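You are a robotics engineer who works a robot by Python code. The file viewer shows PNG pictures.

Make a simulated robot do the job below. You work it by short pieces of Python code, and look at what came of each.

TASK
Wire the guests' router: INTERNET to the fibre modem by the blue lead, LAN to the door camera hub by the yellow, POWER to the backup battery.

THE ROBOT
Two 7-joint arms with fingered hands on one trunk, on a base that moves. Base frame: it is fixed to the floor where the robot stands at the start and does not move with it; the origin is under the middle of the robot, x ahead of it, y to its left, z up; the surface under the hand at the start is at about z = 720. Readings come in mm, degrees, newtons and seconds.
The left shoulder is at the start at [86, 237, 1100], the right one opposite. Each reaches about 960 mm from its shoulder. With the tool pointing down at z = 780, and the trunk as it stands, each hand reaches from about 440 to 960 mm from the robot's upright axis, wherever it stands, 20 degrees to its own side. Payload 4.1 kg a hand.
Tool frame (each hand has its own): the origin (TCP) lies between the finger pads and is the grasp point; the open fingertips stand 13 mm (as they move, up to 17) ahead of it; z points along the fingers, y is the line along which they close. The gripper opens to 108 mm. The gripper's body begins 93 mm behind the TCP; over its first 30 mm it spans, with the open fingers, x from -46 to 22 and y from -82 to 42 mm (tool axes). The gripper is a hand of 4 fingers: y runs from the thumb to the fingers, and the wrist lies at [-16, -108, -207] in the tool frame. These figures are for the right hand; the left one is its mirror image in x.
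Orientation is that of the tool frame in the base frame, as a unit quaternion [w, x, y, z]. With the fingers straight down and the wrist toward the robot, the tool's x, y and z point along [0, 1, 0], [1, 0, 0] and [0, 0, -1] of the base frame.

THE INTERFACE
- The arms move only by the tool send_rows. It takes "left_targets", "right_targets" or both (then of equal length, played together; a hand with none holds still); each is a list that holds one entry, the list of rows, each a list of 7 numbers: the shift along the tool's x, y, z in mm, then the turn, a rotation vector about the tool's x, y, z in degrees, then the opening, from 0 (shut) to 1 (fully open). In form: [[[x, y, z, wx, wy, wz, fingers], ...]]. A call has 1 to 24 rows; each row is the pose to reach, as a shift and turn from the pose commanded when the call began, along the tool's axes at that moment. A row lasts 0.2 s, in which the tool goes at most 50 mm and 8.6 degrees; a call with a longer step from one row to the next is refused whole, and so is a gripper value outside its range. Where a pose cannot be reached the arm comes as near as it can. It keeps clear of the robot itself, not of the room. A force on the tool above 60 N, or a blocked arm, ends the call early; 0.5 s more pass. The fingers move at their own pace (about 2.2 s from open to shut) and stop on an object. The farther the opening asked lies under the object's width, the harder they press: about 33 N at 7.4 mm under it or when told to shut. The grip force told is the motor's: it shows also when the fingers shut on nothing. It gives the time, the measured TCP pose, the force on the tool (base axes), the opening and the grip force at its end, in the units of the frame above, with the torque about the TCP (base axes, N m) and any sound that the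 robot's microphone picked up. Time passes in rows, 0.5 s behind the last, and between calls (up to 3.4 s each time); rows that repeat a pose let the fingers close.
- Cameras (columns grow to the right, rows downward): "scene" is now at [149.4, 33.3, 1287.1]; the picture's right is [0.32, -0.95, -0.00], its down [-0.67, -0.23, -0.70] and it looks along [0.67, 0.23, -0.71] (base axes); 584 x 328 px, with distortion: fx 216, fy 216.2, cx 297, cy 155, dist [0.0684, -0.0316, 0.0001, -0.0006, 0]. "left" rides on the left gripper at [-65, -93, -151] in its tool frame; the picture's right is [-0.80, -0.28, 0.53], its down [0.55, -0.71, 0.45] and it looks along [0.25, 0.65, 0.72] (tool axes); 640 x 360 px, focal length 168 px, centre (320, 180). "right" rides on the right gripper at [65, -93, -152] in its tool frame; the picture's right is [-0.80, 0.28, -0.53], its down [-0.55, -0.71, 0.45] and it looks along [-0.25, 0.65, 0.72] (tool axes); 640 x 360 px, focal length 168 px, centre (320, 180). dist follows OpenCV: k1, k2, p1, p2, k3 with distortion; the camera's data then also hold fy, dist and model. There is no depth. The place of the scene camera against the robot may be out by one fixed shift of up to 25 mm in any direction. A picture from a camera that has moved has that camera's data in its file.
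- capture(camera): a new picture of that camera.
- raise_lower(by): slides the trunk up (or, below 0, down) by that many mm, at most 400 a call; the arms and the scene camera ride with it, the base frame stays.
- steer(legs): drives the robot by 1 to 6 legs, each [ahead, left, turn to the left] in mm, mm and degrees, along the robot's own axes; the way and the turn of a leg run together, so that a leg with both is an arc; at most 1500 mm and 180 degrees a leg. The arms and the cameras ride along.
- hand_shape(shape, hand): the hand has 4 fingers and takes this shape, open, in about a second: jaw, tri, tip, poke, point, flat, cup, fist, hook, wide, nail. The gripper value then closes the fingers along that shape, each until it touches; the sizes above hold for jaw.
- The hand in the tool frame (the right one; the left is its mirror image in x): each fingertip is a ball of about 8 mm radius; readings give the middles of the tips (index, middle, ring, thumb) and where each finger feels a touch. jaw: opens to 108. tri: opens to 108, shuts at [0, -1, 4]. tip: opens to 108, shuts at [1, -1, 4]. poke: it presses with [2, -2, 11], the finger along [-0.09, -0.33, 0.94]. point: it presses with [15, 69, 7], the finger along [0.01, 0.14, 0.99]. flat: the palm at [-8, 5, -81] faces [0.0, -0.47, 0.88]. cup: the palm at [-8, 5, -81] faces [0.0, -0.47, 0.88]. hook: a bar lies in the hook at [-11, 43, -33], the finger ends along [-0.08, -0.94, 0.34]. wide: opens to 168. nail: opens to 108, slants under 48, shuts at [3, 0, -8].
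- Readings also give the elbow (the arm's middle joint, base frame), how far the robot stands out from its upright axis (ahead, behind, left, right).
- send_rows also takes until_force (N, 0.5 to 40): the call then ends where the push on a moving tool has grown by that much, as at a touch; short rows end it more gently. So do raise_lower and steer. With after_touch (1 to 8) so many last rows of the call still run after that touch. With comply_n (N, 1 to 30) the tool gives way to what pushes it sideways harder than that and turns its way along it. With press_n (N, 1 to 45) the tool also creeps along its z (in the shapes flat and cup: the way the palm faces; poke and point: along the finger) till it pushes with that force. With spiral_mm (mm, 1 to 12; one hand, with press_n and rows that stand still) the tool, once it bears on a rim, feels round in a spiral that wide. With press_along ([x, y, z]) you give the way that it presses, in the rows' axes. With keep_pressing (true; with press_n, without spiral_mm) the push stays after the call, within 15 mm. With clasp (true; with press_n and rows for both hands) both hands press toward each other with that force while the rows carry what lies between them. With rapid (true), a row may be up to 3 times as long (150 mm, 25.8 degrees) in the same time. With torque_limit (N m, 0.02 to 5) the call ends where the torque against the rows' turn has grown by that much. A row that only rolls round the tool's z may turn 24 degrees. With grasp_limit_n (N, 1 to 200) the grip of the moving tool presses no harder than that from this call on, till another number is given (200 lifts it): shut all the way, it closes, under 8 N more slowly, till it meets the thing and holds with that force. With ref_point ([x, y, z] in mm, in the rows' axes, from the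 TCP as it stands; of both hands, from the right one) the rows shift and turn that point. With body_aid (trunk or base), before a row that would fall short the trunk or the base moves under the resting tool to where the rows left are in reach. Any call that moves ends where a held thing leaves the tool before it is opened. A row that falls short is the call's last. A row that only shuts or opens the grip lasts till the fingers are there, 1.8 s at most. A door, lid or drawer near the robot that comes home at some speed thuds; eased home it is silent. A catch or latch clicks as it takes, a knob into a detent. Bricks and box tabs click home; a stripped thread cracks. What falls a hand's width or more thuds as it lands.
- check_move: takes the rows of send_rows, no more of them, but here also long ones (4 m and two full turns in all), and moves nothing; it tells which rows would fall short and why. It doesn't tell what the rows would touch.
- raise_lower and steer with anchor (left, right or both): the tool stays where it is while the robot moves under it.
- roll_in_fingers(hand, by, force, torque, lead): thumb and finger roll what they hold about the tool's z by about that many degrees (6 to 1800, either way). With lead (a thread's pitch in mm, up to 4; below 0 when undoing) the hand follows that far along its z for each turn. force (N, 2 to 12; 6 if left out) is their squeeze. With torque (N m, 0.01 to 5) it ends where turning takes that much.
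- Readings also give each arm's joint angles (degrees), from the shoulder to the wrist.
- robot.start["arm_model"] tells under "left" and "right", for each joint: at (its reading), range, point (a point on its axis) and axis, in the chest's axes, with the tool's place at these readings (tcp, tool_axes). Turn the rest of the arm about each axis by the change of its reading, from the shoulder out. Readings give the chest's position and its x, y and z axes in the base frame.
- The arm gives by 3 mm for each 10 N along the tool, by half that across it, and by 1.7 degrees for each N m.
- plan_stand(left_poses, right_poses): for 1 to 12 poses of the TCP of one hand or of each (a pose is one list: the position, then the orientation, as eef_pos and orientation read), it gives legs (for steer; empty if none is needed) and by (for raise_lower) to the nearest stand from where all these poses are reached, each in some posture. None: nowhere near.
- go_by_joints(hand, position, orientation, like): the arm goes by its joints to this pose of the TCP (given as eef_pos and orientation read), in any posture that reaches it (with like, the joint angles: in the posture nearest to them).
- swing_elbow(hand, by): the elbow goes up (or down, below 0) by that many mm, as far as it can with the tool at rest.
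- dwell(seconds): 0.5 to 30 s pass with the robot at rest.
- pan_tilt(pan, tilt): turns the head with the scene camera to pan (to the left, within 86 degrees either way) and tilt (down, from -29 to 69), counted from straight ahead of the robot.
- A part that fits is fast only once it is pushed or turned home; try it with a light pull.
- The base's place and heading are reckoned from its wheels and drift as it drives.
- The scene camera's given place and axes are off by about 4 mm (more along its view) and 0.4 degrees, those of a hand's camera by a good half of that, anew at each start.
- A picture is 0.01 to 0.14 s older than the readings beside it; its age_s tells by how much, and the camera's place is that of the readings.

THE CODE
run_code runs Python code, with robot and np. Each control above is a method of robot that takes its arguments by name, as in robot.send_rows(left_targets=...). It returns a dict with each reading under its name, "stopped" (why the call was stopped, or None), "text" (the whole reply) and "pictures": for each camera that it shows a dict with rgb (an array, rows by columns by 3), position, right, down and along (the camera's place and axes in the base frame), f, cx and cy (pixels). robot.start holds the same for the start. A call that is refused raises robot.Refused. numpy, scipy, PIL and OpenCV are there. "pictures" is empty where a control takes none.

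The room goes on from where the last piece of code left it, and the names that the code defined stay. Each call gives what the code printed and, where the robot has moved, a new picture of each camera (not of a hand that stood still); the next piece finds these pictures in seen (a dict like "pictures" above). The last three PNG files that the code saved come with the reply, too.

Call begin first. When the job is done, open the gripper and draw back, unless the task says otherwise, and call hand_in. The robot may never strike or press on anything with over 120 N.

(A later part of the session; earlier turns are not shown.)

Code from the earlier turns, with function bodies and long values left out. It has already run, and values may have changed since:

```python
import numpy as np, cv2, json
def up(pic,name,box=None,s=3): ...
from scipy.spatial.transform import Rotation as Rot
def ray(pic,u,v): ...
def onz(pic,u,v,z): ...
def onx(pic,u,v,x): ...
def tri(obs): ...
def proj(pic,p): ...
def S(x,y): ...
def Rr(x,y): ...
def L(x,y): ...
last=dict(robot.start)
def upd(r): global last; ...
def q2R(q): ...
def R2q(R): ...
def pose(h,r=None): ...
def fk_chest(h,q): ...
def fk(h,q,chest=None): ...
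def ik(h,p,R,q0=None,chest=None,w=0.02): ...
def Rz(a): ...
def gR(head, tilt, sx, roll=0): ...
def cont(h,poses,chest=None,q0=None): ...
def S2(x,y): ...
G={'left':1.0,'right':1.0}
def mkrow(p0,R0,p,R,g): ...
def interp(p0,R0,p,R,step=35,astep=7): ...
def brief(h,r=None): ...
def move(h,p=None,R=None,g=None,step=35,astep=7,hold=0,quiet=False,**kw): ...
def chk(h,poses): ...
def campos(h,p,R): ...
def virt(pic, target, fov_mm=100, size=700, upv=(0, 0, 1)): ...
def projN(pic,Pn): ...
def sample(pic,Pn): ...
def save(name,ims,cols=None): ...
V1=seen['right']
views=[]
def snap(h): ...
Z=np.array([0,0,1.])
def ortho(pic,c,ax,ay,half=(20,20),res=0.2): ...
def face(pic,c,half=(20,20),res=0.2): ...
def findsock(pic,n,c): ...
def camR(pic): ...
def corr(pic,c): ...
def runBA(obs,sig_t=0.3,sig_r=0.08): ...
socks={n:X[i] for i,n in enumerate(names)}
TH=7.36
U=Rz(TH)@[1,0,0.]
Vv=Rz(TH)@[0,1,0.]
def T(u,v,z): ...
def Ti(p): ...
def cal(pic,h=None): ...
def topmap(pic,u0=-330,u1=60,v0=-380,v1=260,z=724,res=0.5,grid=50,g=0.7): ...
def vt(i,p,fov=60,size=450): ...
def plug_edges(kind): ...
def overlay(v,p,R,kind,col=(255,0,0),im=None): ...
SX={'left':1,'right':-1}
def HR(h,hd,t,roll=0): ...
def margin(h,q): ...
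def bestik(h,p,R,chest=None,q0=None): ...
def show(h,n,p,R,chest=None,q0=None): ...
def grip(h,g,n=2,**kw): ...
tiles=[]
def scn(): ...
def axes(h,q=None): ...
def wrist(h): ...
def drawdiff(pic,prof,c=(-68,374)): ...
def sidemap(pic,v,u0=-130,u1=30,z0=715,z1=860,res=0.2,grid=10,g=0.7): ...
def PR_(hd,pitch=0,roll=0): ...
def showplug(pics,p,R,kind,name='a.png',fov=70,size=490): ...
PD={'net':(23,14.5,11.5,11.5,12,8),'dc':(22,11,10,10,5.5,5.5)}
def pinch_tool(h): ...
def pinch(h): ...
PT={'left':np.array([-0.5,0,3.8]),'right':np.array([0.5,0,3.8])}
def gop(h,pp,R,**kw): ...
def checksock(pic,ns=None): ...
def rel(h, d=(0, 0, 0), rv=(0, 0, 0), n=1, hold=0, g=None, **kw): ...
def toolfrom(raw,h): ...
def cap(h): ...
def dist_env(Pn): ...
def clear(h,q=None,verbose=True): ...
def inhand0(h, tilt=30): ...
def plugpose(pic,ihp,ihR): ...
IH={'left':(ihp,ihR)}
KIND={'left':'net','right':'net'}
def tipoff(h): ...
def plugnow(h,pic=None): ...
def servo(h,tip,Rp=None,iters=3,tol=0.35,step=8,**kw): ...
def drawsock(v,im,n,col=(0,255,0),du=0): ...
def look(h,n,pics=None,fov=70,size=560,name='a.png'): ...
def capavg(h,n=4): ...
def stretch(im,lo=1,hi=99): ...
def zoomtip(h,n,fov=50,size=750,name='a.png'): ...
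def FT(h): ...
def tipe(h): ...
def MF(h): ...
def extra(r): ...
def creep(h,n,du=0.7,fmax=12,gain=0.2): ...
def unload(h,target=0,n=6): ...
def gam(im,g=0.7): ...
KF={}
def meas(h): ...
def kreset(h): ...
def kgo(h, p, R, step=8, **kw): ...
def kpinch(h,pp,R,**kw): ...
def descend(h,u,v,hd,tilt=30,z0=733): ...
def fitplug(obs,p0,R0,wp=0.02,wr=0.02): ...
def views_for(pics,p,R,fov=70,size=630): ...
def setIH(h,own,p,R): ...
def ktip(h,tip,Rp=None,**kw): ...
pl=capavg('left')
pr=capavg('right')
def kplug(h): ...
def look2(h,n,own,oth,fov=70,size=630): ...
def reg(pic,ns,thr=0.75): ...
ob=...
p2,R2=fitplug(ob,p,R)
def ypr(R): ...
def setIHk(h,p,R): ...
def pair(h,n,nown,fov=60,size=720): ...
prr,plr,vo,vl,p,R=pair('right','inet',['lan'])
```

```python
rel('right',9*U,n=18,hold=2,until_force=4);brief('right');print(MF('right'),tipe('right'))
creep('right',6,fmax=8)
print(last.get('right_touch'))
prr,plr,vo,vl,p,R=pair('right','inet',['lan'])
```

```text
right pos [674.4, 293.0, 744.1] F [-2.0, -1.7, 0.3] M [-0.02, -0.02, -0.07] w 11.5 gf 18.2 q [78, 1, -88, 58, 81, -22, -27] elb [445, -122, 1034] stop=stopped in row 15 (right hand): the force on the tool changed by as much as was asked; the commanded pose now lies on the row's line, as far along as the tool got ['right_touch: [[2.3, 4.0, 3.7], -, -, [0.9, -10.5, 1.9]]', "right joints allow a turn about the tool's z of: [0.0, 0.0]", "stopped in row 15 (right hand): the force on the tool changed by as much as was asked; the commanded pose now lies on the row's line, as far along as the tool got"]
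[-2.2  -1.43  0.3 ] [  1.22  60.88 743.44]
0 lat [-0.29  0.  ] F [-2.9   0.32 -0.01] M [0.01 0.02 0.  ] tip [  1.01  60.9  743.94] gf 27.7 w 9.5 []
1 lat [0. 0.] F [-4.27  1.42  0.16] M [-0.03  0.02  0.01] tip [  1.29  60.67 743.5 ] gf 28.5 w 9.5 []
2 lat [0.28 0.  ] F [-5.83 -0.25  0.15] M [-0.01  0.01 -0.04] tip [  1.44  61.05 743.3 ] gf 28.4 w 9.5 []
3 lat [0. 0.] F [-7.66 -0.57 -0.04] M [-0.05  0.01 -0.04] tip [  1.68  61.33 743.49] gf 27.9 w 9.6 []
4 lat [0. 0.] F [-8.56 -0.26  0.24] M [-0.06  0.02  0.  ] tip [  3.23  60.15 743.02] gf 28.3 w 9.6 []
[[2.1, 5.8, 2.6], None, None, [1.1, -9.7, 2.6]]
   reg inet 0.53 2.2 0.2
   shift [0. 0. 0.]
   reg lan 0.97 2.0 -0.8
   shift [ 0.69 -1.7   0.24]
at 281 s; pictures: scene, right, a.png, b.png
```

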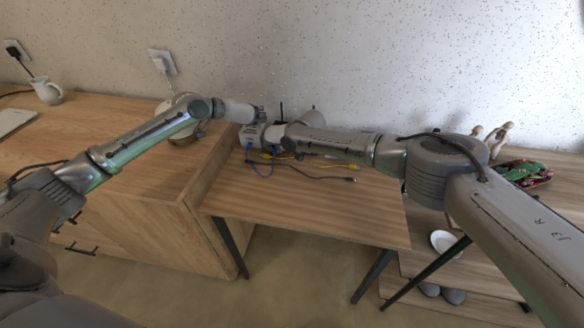

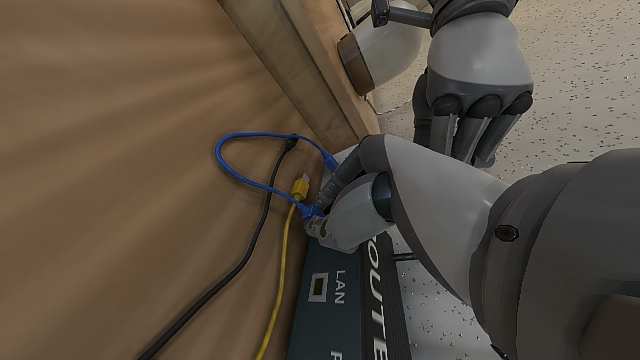

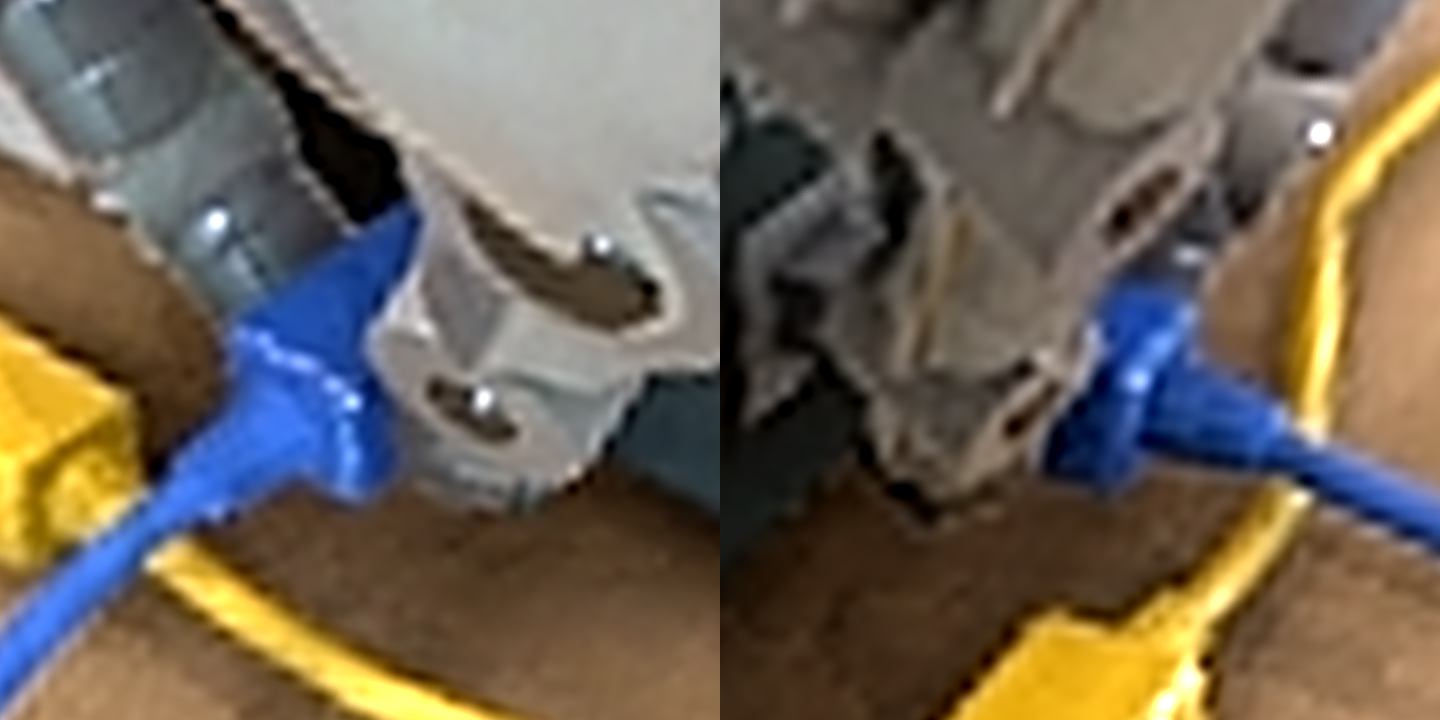

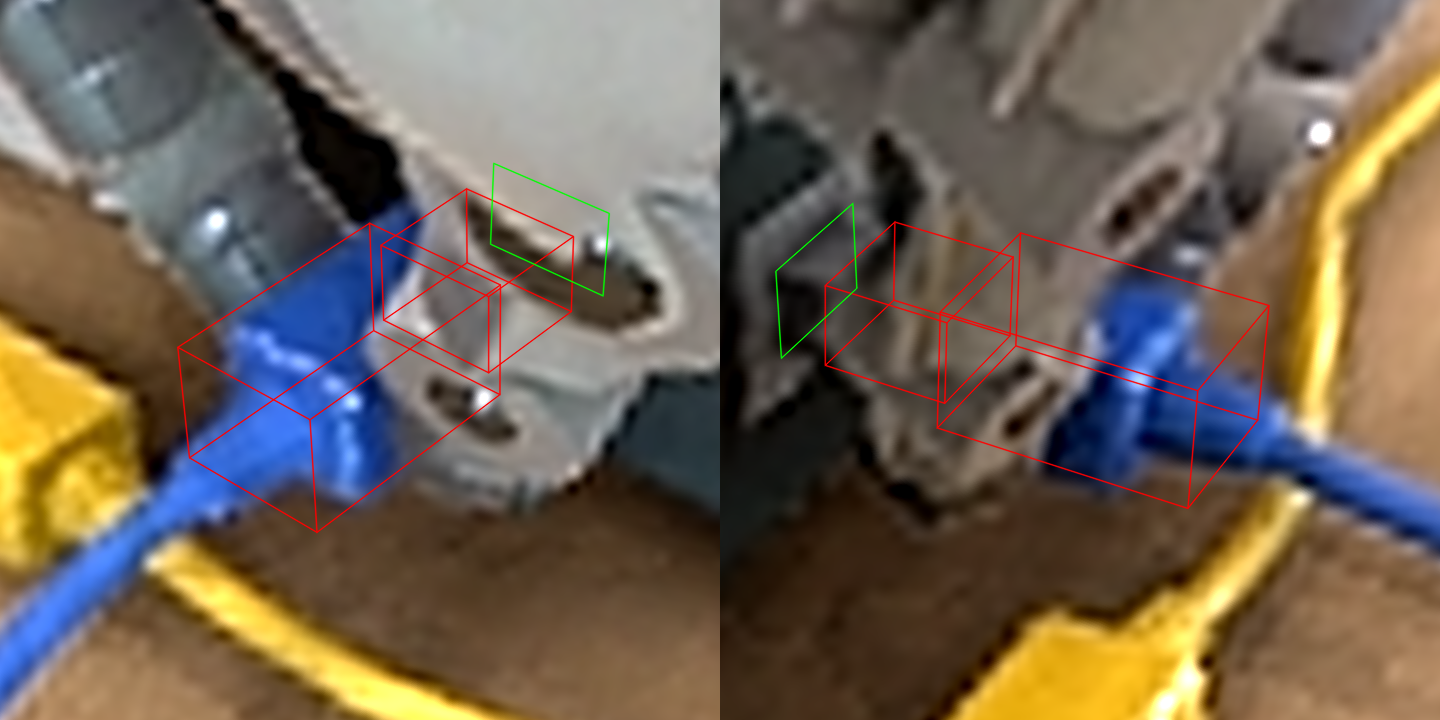

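```python
creep('right',7,fmax=13)
print(last.get('right_touch'),last['right_fingertips'])
prr,plr,vo,vl,p,R=pair('right','inet',['lan'])
```

```text
0 lat [0. 0.] F [-9.99 -0.09 -0.03] M [-0.04 -0.01 -0.02] tip [  3.77  60.38 743.25] gf 28.0 w 10.1 []
1 lat [0. 0.] F [-9.88 -0.3   0.05] M [-0.08  0.01  0.  ] tip [  3.95  59.45 743.15] gf 28.0 w 10.1 []
2 lat [0. 0.] F [-11.41   0.79   0.86] M [-0.05  0.01 -0.05] tip [  4.33  59.24 742.91] gf 28.0 w 9.5 []
3 lat [0.16 0.17] F [-10.21  -0.31   0.98] M [-0.08  0.01 -0.06] tip [  5.48  59.59 744.71] gf 27.7 w 9.5 []
4 lat [0.  0.2] F [-10.75  -1.17   0.55] M [-0.1   0.01 -0.06] tip [  5.83  60.73 745.26] gf 28.2 w 9.5 []
5 lat [-0.23  0.  ] F [-12.01  -1.49   1.31] M [-0.07 -0.02 -0.1 ] tip [  6.04  60.8  744.96] gf 27.9 w 9.5 []
6 lat [-0.3   0.26] F [-12.68  -0.9    1.29] M [-0.07  0.06 -0.04] tip [  6.83  59.89 743.76] gf 27.9 w 9.5 []
[[2.1, 4.8, 2.8], None, None, [0.6, -10.1, 1.7]] [[2.8, 8.8, 3.0], [-9.3, -2.9, -64.5], [-26.9, -4.2, -70.2], [-0.5, -11.7, 2.1]]
   reg inet 0.53 -3.4 1.2
   shift [0. 0. 0.]
   reg lan 0.97 -0.0 1.6
   shift [-0.7  -0.22 -0.97]
at 290 s; pictures: scene, right, a.png, b.png
```

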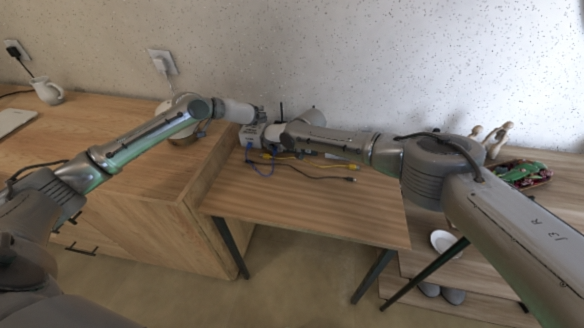

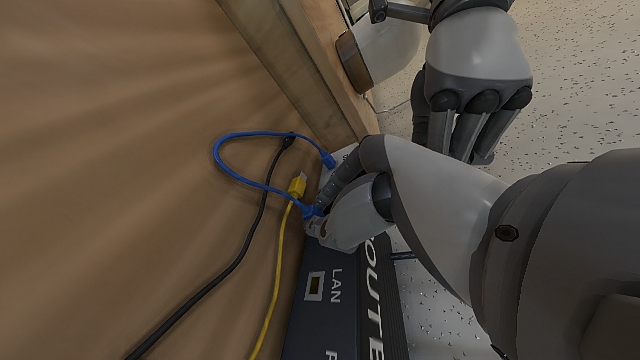

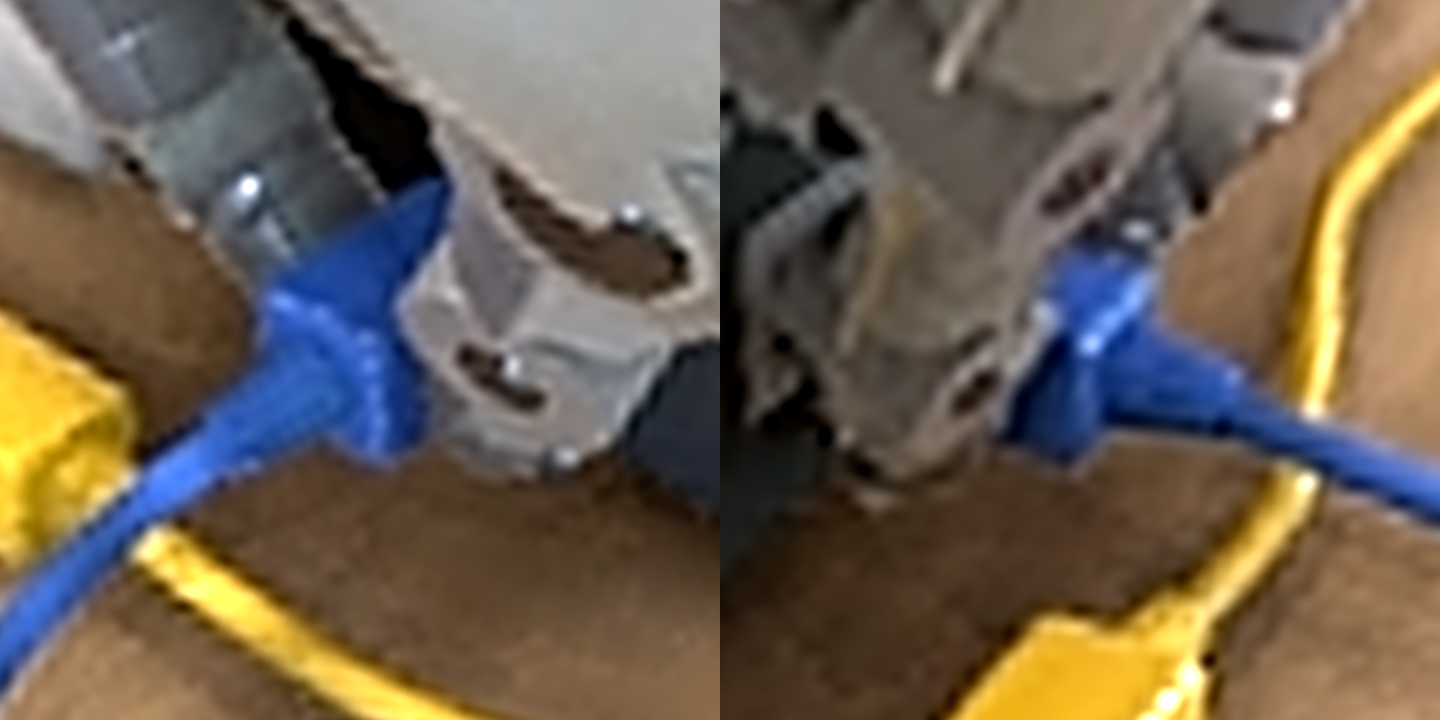

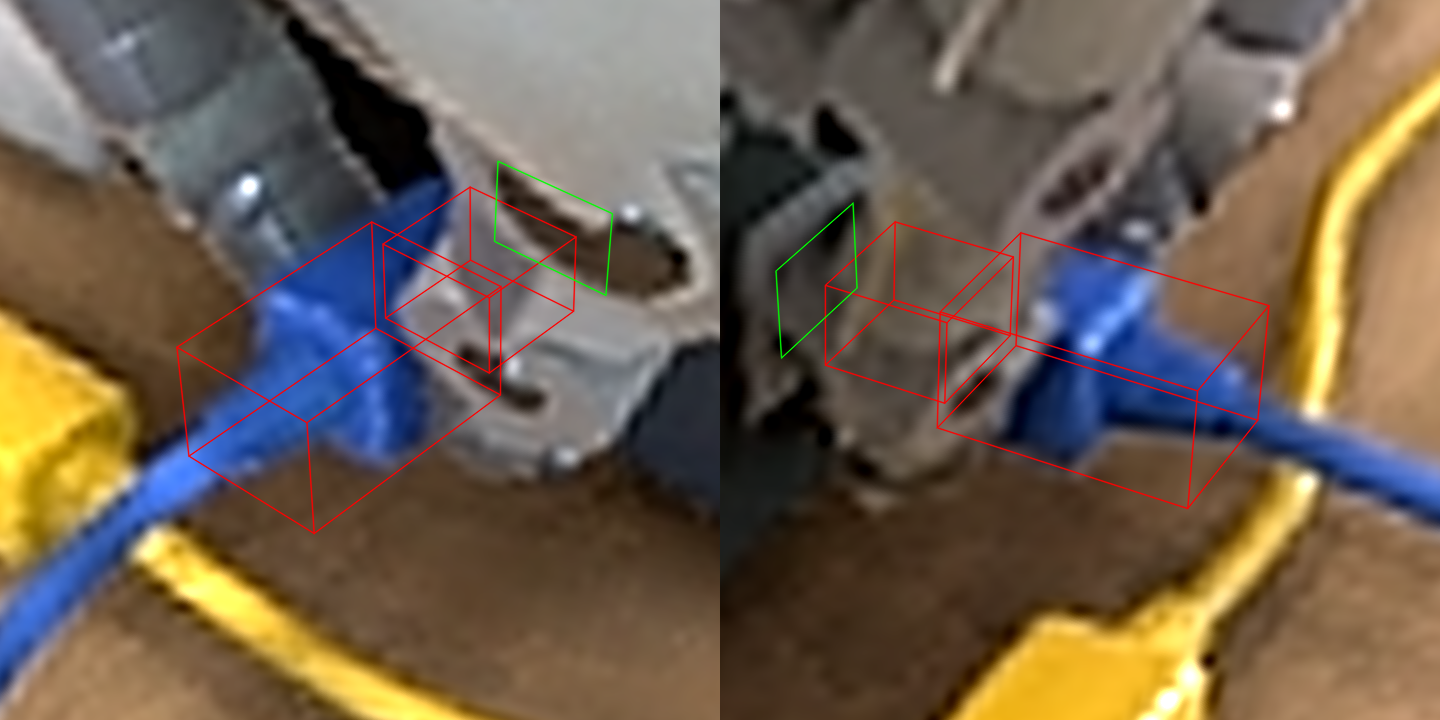

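```python
def creep(h,n,du=0.7,fmax=12,gain=0.2,after=3):
    snapped=None
    for i in range(n):
        F=MF(h);lat=np.where(abs(F[1:])>0.6,np.clip(F[1:]*gain,-0.7,0.7),0)
        d=(du if F[0]>-fmax else 0)*U+lat[0]*Vv+lat[1]*Z
        r=rel(h,d,n=1,hold=3);t=last.get(h+'_touch')
        print(i,'lat',lat.round(2),'F',MF(h),'tip',tipe(h),'gf',last[h+'_finger_force'],'w',last[h+'_width'],extra(r),'other touch' if t and (t[1] or t[2]) else '')
        if any('heard' in l for l in extra(r)) and snapped is None: snapped=i
        if r['stopped'] or MF(h)[0]<-fmax or (snapped is not None and i>=snapped+after): break
    return snapped
rel('right',(0,0,0),-4*Vv,n=4,hold=2);print(MF('right'))
creep('right',16,fmax=24)
prr,plr,vo,vl,p,R=pair('right','inet',['lan'])
```

```text
[-10.03  -0.73   0.25]
0 lat [-0.15  0.  ] F [-11.96  -1.48   0.77] tip [  6.85  60.03 744.97] gf 28.1 w 9.5 [] 
1 lat [-0.3   0.15] F [-14.61  -1.21   0.98] tip [  7.23  59.86 744.73] gf 27.8 w 9.5 [] 
2 lat [-0.24  0.2 ] F [-15.06  -0.47   0.47] tip [  8.13  59.78 744.73] gf 28.2 w 9.5 [] 
3 lat [0. 0.] F [-14.74  -0.94   0.5 ] tip [  8.13  59.78 744.73] gf 28.0 w 9.5 [] 
4 lat [-0.19  0.  ] F [-16.73  -0.43   0.81] tip [  8.65  59.93 744.69] gf 28.7 w 10.0 [] 
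5 lat [0.   0.16] F [-16.93  -0.39  -0.25] tip [  8.22  60.49 745.79] gf 28.2 w 10.1 [] 
6 lat [0. 0.] F [-14.65  -0.32   0.78] tip [ 10.63  60.42 746.53] gf 28.2 w 9.9 [] 
7 lat [0.   0.16] F [-11.41   0.08  -0.04] tip [ 12.89  59.17 745.63] gf 27.8 w 9.9 ['heard: snap'] 
8 lat [0. 0.] F [-12.05   0.8    0.23] tip [ 13.    59.26 745.53] gf 27.6 w 9.9 [] 
9 lat [0.16 0.  ] F [-15.38   0.03  -0.38] tip [ 13.24  59.53 745.93] gf 28.0 w 9.9 [] 
10 lat [0. 0.] F [-15.3    0.23  -0.56] tip [ 13.24  59.53 745.93] gf 28.2 w 9.9 [] 
   reg inet 0.09 -5.0 1.2
   shift [0. 0. 0.]
   reg lan 0.97 0.4 0.8
   shift [-0.27 -0.47 -0.56]
at 306 s; pictures: scene, right, a.png, b.png
```

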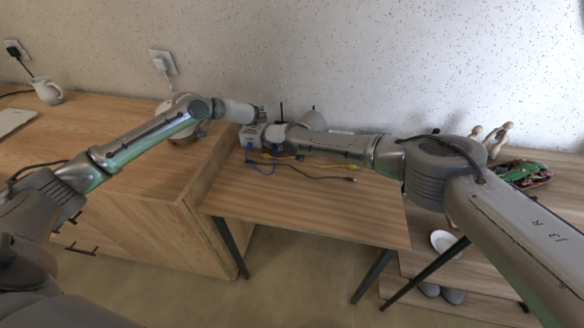

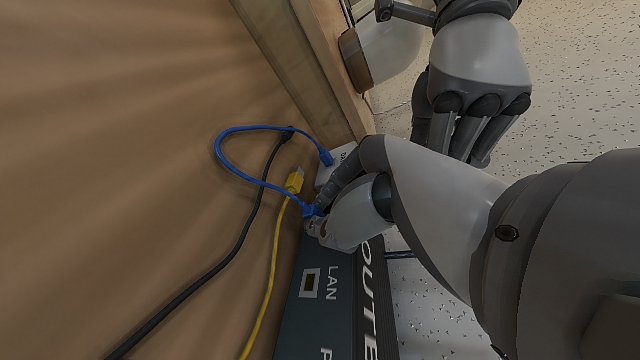

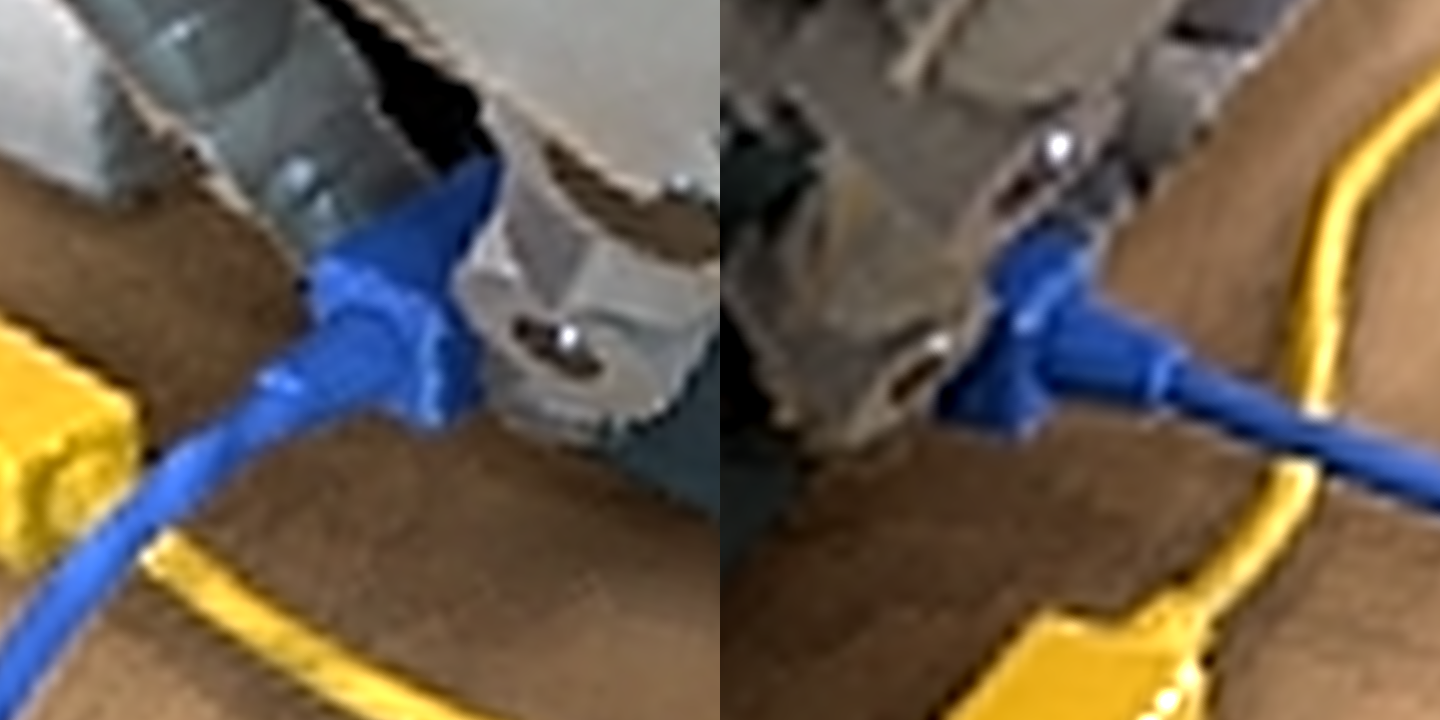

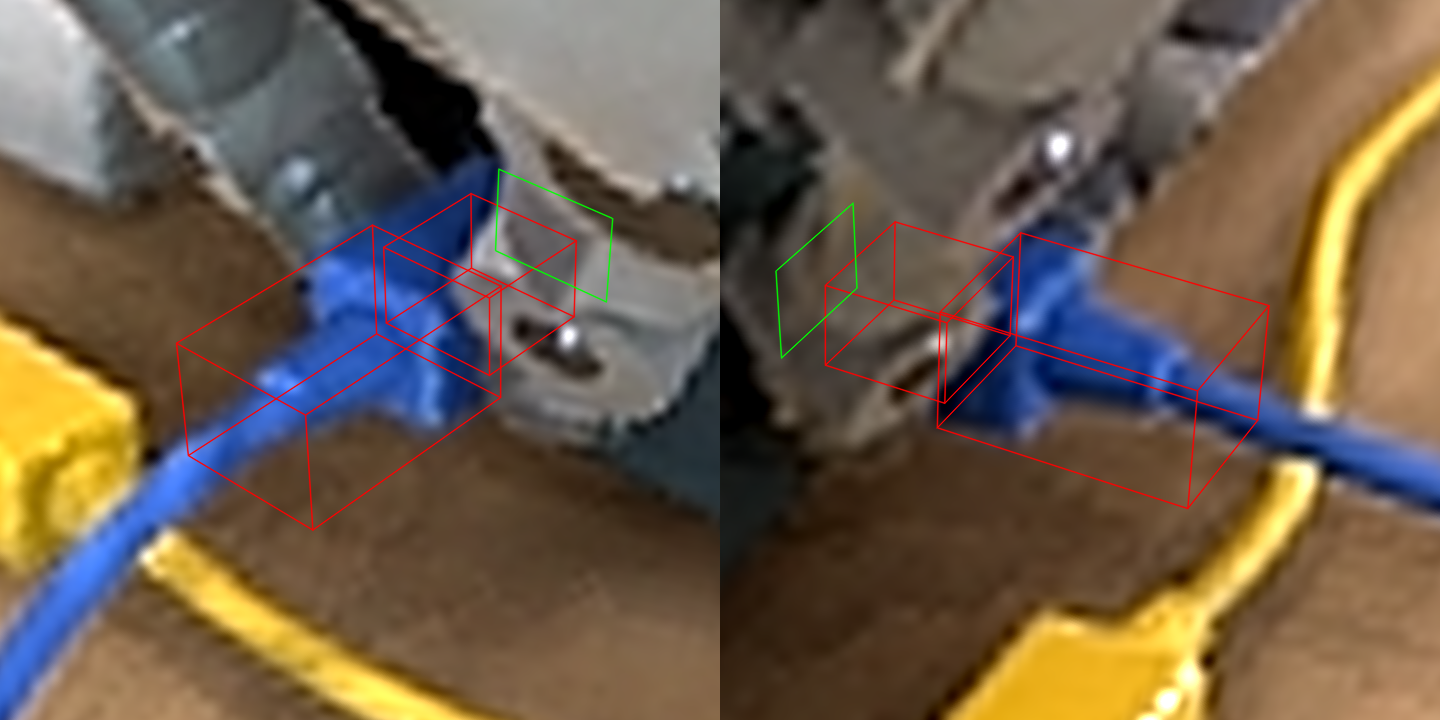

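```python
def unload(h,target=0,n=5):
    for i in range(n):
        F=MF(h)
        if abs(F[0]-target)<0.9 and np.abs(F[1:]).max()<1.5: break
        d=np.clip((F[0]-target)*0.3,-3,3)*U+np.clip(F[1]*.12,-.5,.5)*Vv+np.clip(F[2]*.12,-.5,.5)*Z
        r=rel(h,d,n=2,hold=3)
    print('  F',MF(h),'tip',tipe(h),extra(last))
unload('right',0);unload('right',3);unload('right',0)
grip('right',0.2,n=2);brief('right')
grip('right',0.3,n=2);brief('right')
rel('right',-15*U+22*Z,n=6,until_force=4);brief('right')
rel('right',-45*U+25*Z-40*Vv,n=6);brief('right');clear('right')
pr=capavg('right');pl=capavg('left')
showplug([pr,pl],socks['inet']-11.5*U,PR_(0),'net',size=560)
```

```text
F [ 0.78  2.4  -0.85] tip [ 10.87  59.98 745.43] []
  F [2.33 1.46 1.18] tip [ 10.97  59.97 745.23] []
  F [-1.14  0.08 -0.48] tip [ 11.5   59.39 746.33] []
right pos [685.8, 293.8, 745.5] F [-1.8, 1.2, -0.2] M [-0.01, -0.01, -0.01] w 21.8 gf 0.2 q [78, 0, -89, 57, 75, -20, -24] elb [444, -123, 1029] stop=None ['right_touch: [-, -, -, [-7.0, -20.5, 11.7]]', "right joints allow a turn about the tool's z of: [0.0, 0.0]"]
right pos [684.1, 294.4, 745.8] F [-6.0, 0.9, 0.9] M [-0.03, 0.06, -0.14] w 33.6 gf 0.0 q [77, 0, -89, 57, 75, -20, -24] elb [441, -122, 1030] stop=None ['right_touch: [-, -, -, [-7.6, -28.6, 11.9]]', "right joints allow a turn about the tool's z of: [0.0, 0.0]"]
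right pos [670.6, 291.7, 768.1] F [0.9, 0.3, -0.5] M [0.0, 0.01, 0.0] w 31.2 gf 0.0 q [77, 4, -88, 65, 64, -22, -13] elb [449, -141, 1035] stop=None ["right joints allow a turn about the tool's z of: [60.0, 0.0]"]
right pos [631.5, 247.3, 792.9] F [-0.3, -0.4, -0.5] M [0.01, 0.01, 0.0] w 31.2 gf 0.0 q [72, 14, -84, 84, 48, -30, -1] elb [454, -217, 1021] stop=None ["right joints allow a turn about the tool's z of: [70.0, -10.0]"]
   clear right [('post', (145, 3)), ('table', (147, 2)), ('tray', (158, 3))]
at 331 s; pictures: scene, right, a.png
```

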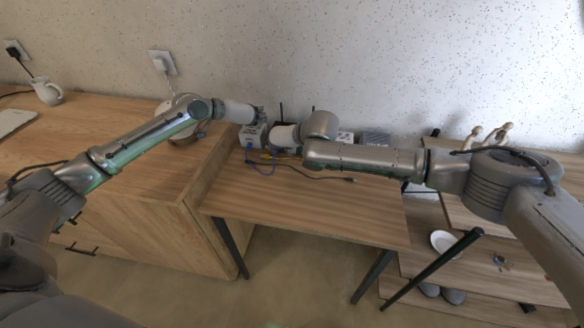

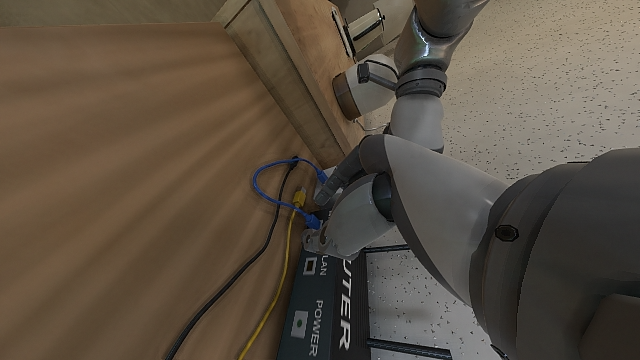

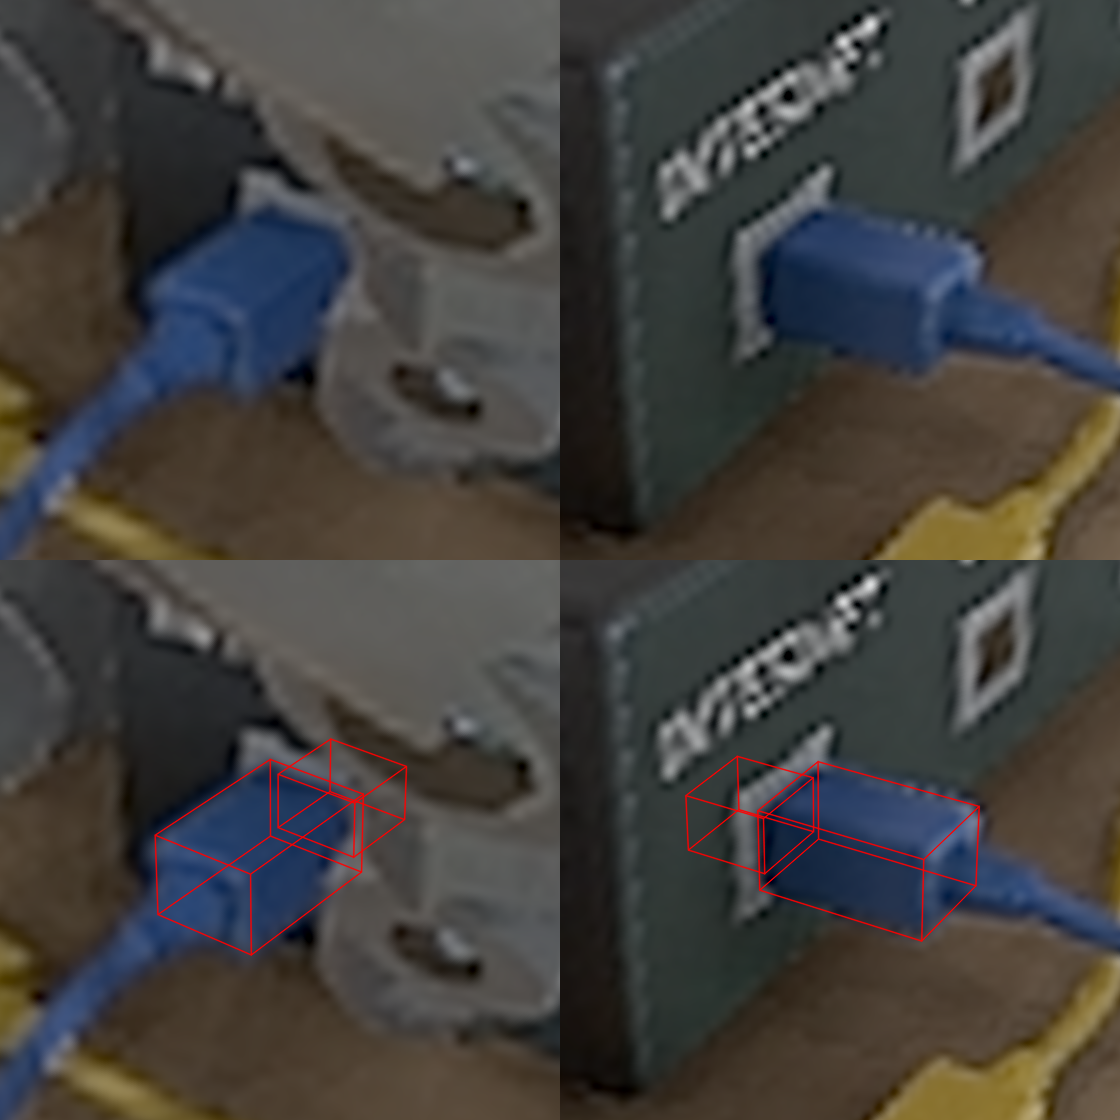

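```python
move('left',T(-20,150,930),HR('left',0,45));clear('left')
move('right',T(-70,-60,830),HR('right',-15,35));clear('right')
move('right',T(-40,-190,800),HR('right',-50,30));clear('right')
pr=capavg('right')
PD['dc']=(22,11,11,10,5.5,5.5)
showplug([pr,cal(views[8]),cal(V1,'right')],T(-90,-217,726),PR_(-91),'dc',fov=50,size=500)
```

```text
left pos [663.8, 379.1, 931.3] F [-0.5, 0.5, -0.2] M [-0.03, -0.02, 0.0] w 32.5 gf 0.0 q [22, 70, -16, 116, 79, -48, -61] elb [196, 588, 1025] stop=None ["left joints allow a turn about the tool's z of: [210.0, -120.0]"]
   err [-0.5 -0.5  1.3] 0.1
   clear left [('diff', (129, 2)), ('cab', (173, 2)), ('wall', (197, 4))]
right pos [639.3, 163.1, 827.0] F [-0.9, 1.2, 0.6] M [0.03, -0.04, -0.01] w 31.1 gf 0.1 q [69, 20, -81, 99, 25, -54, 15] elb [452, -265, 1015] stop=None ["right joints allow a turn about the tool's z of: [100.0, -200.0]"]
   err [-2.3 -1.8 -3. ] 0.6
   clear right [('post', (128, 3)), ('tray', (147, 13)), ('shelf', (158, 11))]
right pos [688.5, 39.0, 801.8] F [0.1, -0.1, -0.2] M [-0.04, 0.06, 0.05] w 31.1 gf 0.1 q [63, 24, -75, 97, 20, -73, 35] elb [435, -302, 983] stop=None ["right joints allow a turn about the tool's z of: [110.0, -120.0]"]
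   err [ 0.5 -0.8  1.8] 0.4
   clear right [('post', (99, 13)), ('tray', (113, 12)), ('shelf', (121, 12))]
at 334 s; pictures: scene, right, left, a.png
```

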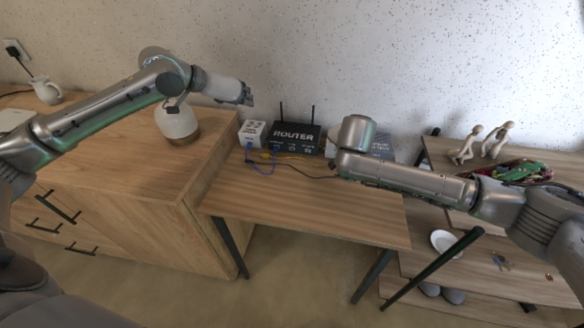

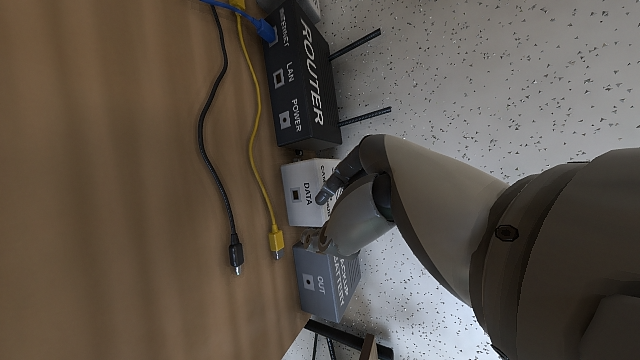

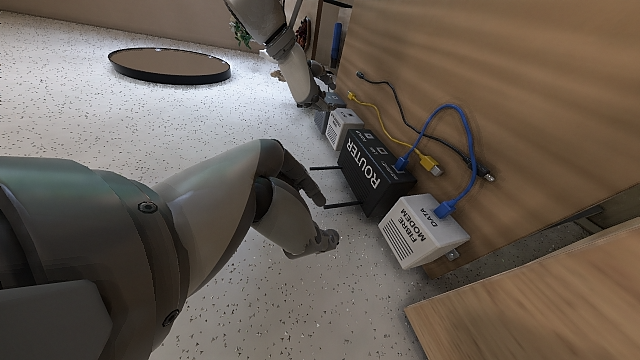

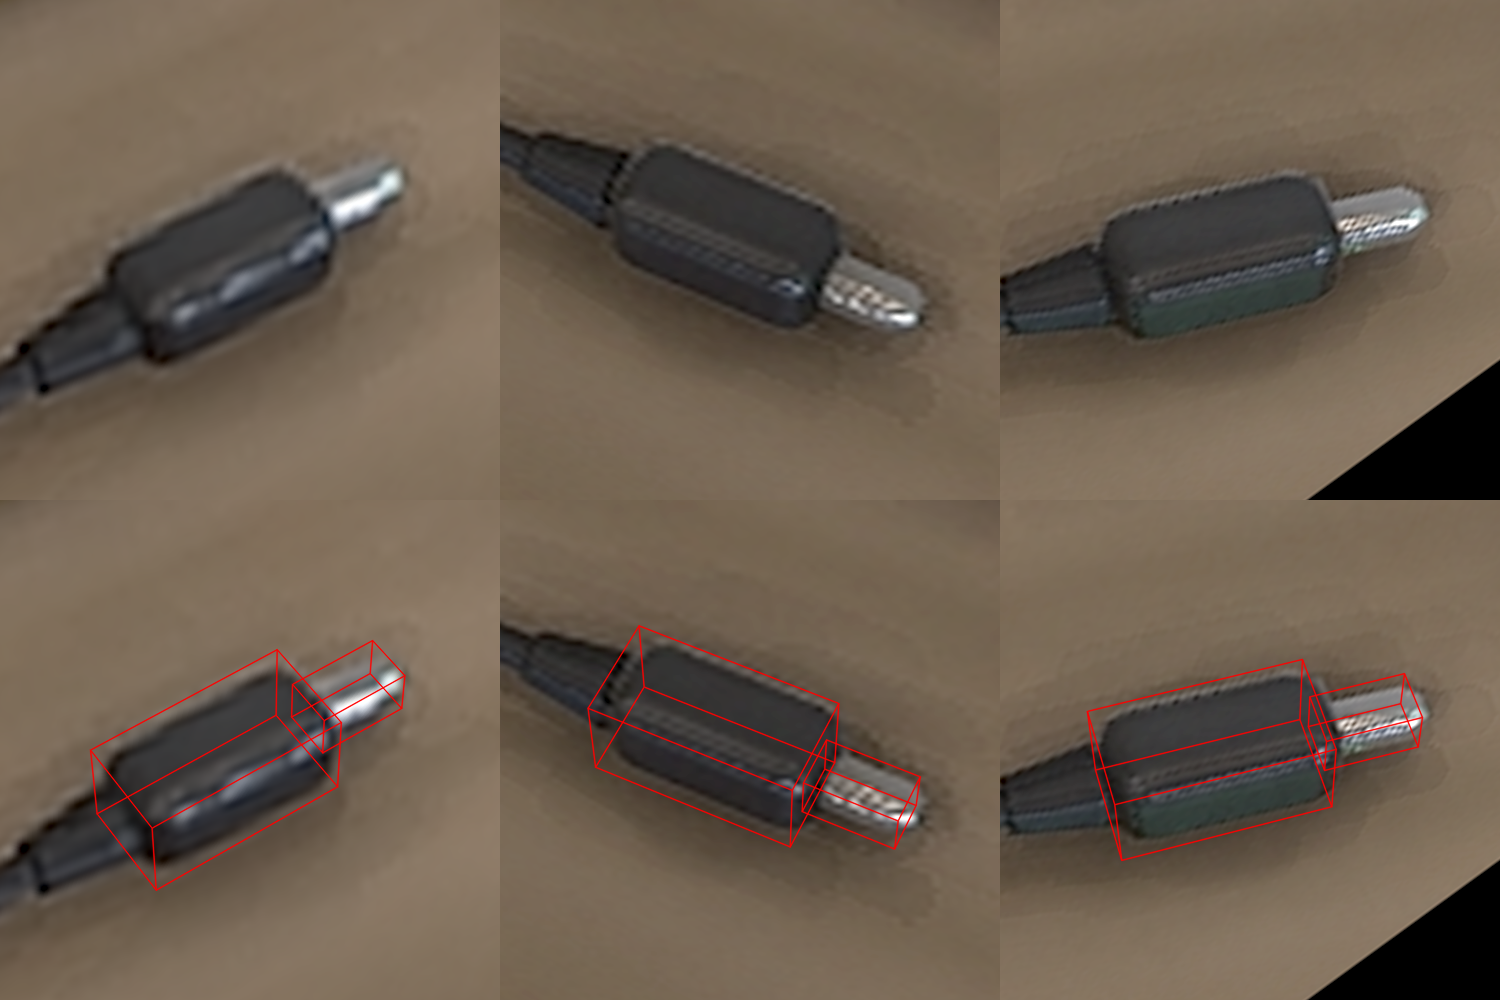

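```python
upd(robot.hand_shape(shape='nail',hand='right'));G['right']=0.2;grip('right',0.2);print(last['right_fingertips'],last['right_width'])
r=upd(robot.swing_elbow(hand='right',by=50))
def touchtable(h,u,v,hd,tilt):
    R=HR(h,hd,tilt);move(h,T(u,v,745),R,quiet=True,step=20,astep=5)
    rel(h,-30*Z,n=23,until_force=2.5)
    rel(h,-0.8*Z,n=1,hold=2)
    p,Rm=meas(h);f=np.array(last[h+'_fingertips'])
    print(tilt,'tcp z',p[2].round(1),'tips z',[(p+Rm@x)[2].round(1) for x in f[[0,3]]],'F',MF(h),last.get(h+'_touch'),f[[0,3]].tolist());clear(h)
for tl in(30,15,0):
    touchtable('right',-150,-217,-90,tl)
    pic=capavg('right',2);tiles.append(pic)
    rel('right',15*Z,n=2)
save('a.png',[gam(virt(t,t['tcp'],80,500)['rgb']) for t in tiles[-3:]])
```

```text
[[2.0, 19.1, -7.8], [-9.3, -3.8, -50.3], [-26.7, -7.9, -59.6], [0.2, -18.6, -9.3]] 23.0
30 tcp z 723.9 tips z [np.float64(729.4), np.float64(731.8)] F [ 0.94 -0.32  2.07] [[5.4, 15.9, 1.0], None, None, None] [[1.6, 19.8, -7.2], [0.2, -18.6, -9.3]]
   clear right [('post', (70, 3)), ('table', (81, 2)), ('shelf', (101, 13))]
15 tcp z 723.2 tips z [np.float64(728.9), np.float64(732.2)] F [ 0.38 -0.04  1.97] [[6.0, 16.5, 1.4], None, None, None] [[2.3, 17.4, -6.5], [0.2, -18.6, -9.3]]
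   clear right [('post', (65, 13)), ('shelf', (88, 12)), ('table', (111, 2))]
0 tcp z 720.9 tips z [np.float64(729.8), np.float64(730.1)] F [-0.65  0.12  3.27] [[5.3, 14.9, 1.2], None, None, None] [[1.9, 17.8, -8.8], [0.2, -18.6, -9.3]]
   clear right [('post', (56, 12)), ('shelf', (87, 12)), ('table', (126, 4))]
at 362 s; pictures: scene, right, a.png
```

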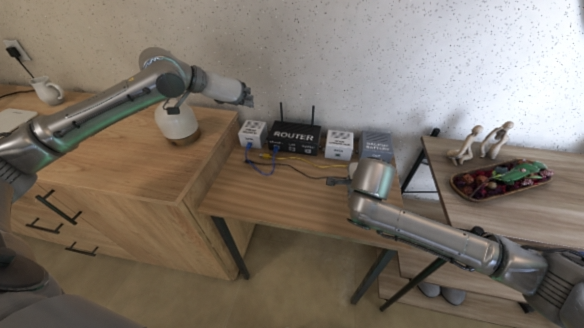

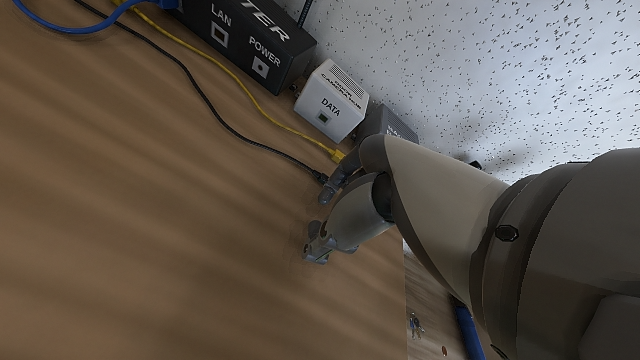

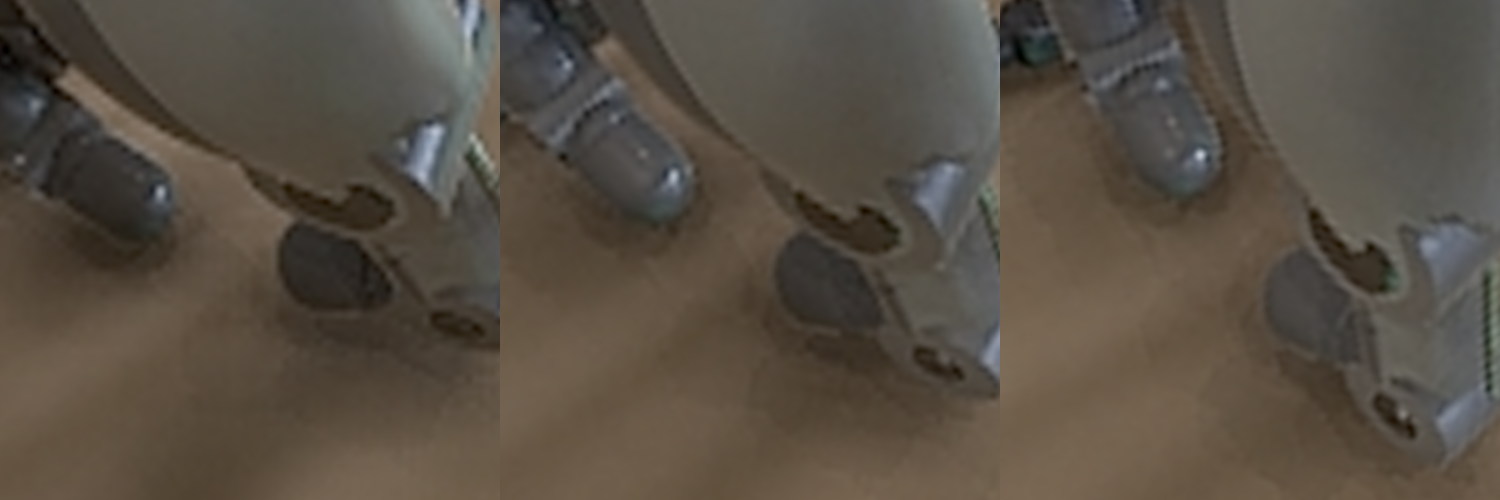

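```python
PTS={'tip':lambda h:np.array([-0.5*SX[h],0,3.5]),'nail':lambda h:np.array([-1.5*SX[h],0,-8.2])}
PT['right']=PTS['nail']('right')
def descend(h,u,v,hd,tilt=30,roll=None,z0=733.5):
    roll=-4*SX[h] if roll is None else roll
    R=HR(h,hd,tilt,roll);kreset(h)
    for z in(746,739,z0): 
        r=kpinch(h,T(u,v,z),R,until_force=3)
        if r['stopped']: return
    rel(h,-7*Z,n=14,hold=1,until_force=1.8);brief(h)
    p,R=meas(h);print('pinch',Ti(p+R@PT[h]))
rel('right',25*Z,n=2)
r=upd(robot.swing_elbow(hand='right',by=60))
grip('right',0.22)
gop('right',T(-90,-217.5,756),HR('right',-92,30,4),step=15,astep=5);clear('right')
descend('right',-90,-217.5,-92);clear('right')
pr=capavg('right',2);print(last['right_fingertips'])
PD['dc']=(22,11,10,10,5.5,5.5)
showplug([pr,cap('left')],T(-90,-218.3,725.7),PR_(-92),'dc')
```

```text
right pos [643.8, 1.7, 751.2] F [0.2, 0.4, 0.4] M [-0.02, 0.03, 0.02] w 24.4 gf 0.1 q [69, 18, -91, 93, 25, -99, 82] elb [445, -251, 999] stop=None ["right joints allow a turn about the tool's z of: [90.0, -150.0]"]
   err [0.9 0.9 1.5] 0.1
   clear right [('table', (103, 2)), ('post', (119, 3)), ('tray', (134, 12))]
   meas-target [-0.51  0.7  -0.7 ] ang 0.04
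   meas-target [ 0.04  0.24 -0.09] ang 0.06
   meas-target [-0.84  0.06 -0.59] ang 0.07
right pos [642.5, -0.0, 724.8] F [-0.4, -0.6, 1.7] M [0.04, 0.01, -0.01] w 23.4 gf 0.1 q [68, 17, -94, 90, 24, -96, 83] elb [442, -242, 992] stop=stopped in row 9 (right hand): the force on the tool changed by as much as was asked; the commanded pose now lies on the row's line, as far along as the tool got ['right_touch: [-, -, -, [5.4, -16.1, 0.8]]', "right joints allow a turn about the tool's z of: [90.0, -140.0]", "stopped in row 9 (right hand): the force on the tool changed by as much as was asked; the commanded pose now lies on the row's line, as far along as the tool got"]
pinch [ -90.43 -217.71  730.65]
   clear right [('table', (76, 2)), ('post', (111, 3)), ('shelf', (126, 12))]
[[2.3, 19.5, -6.7], [-9.3, -3.8, -50.3], [-26.7, -7.9, -59.6], [-0.3, -20.6, -9.3]]
at 371 s; pictures: scene, right, a.png
```

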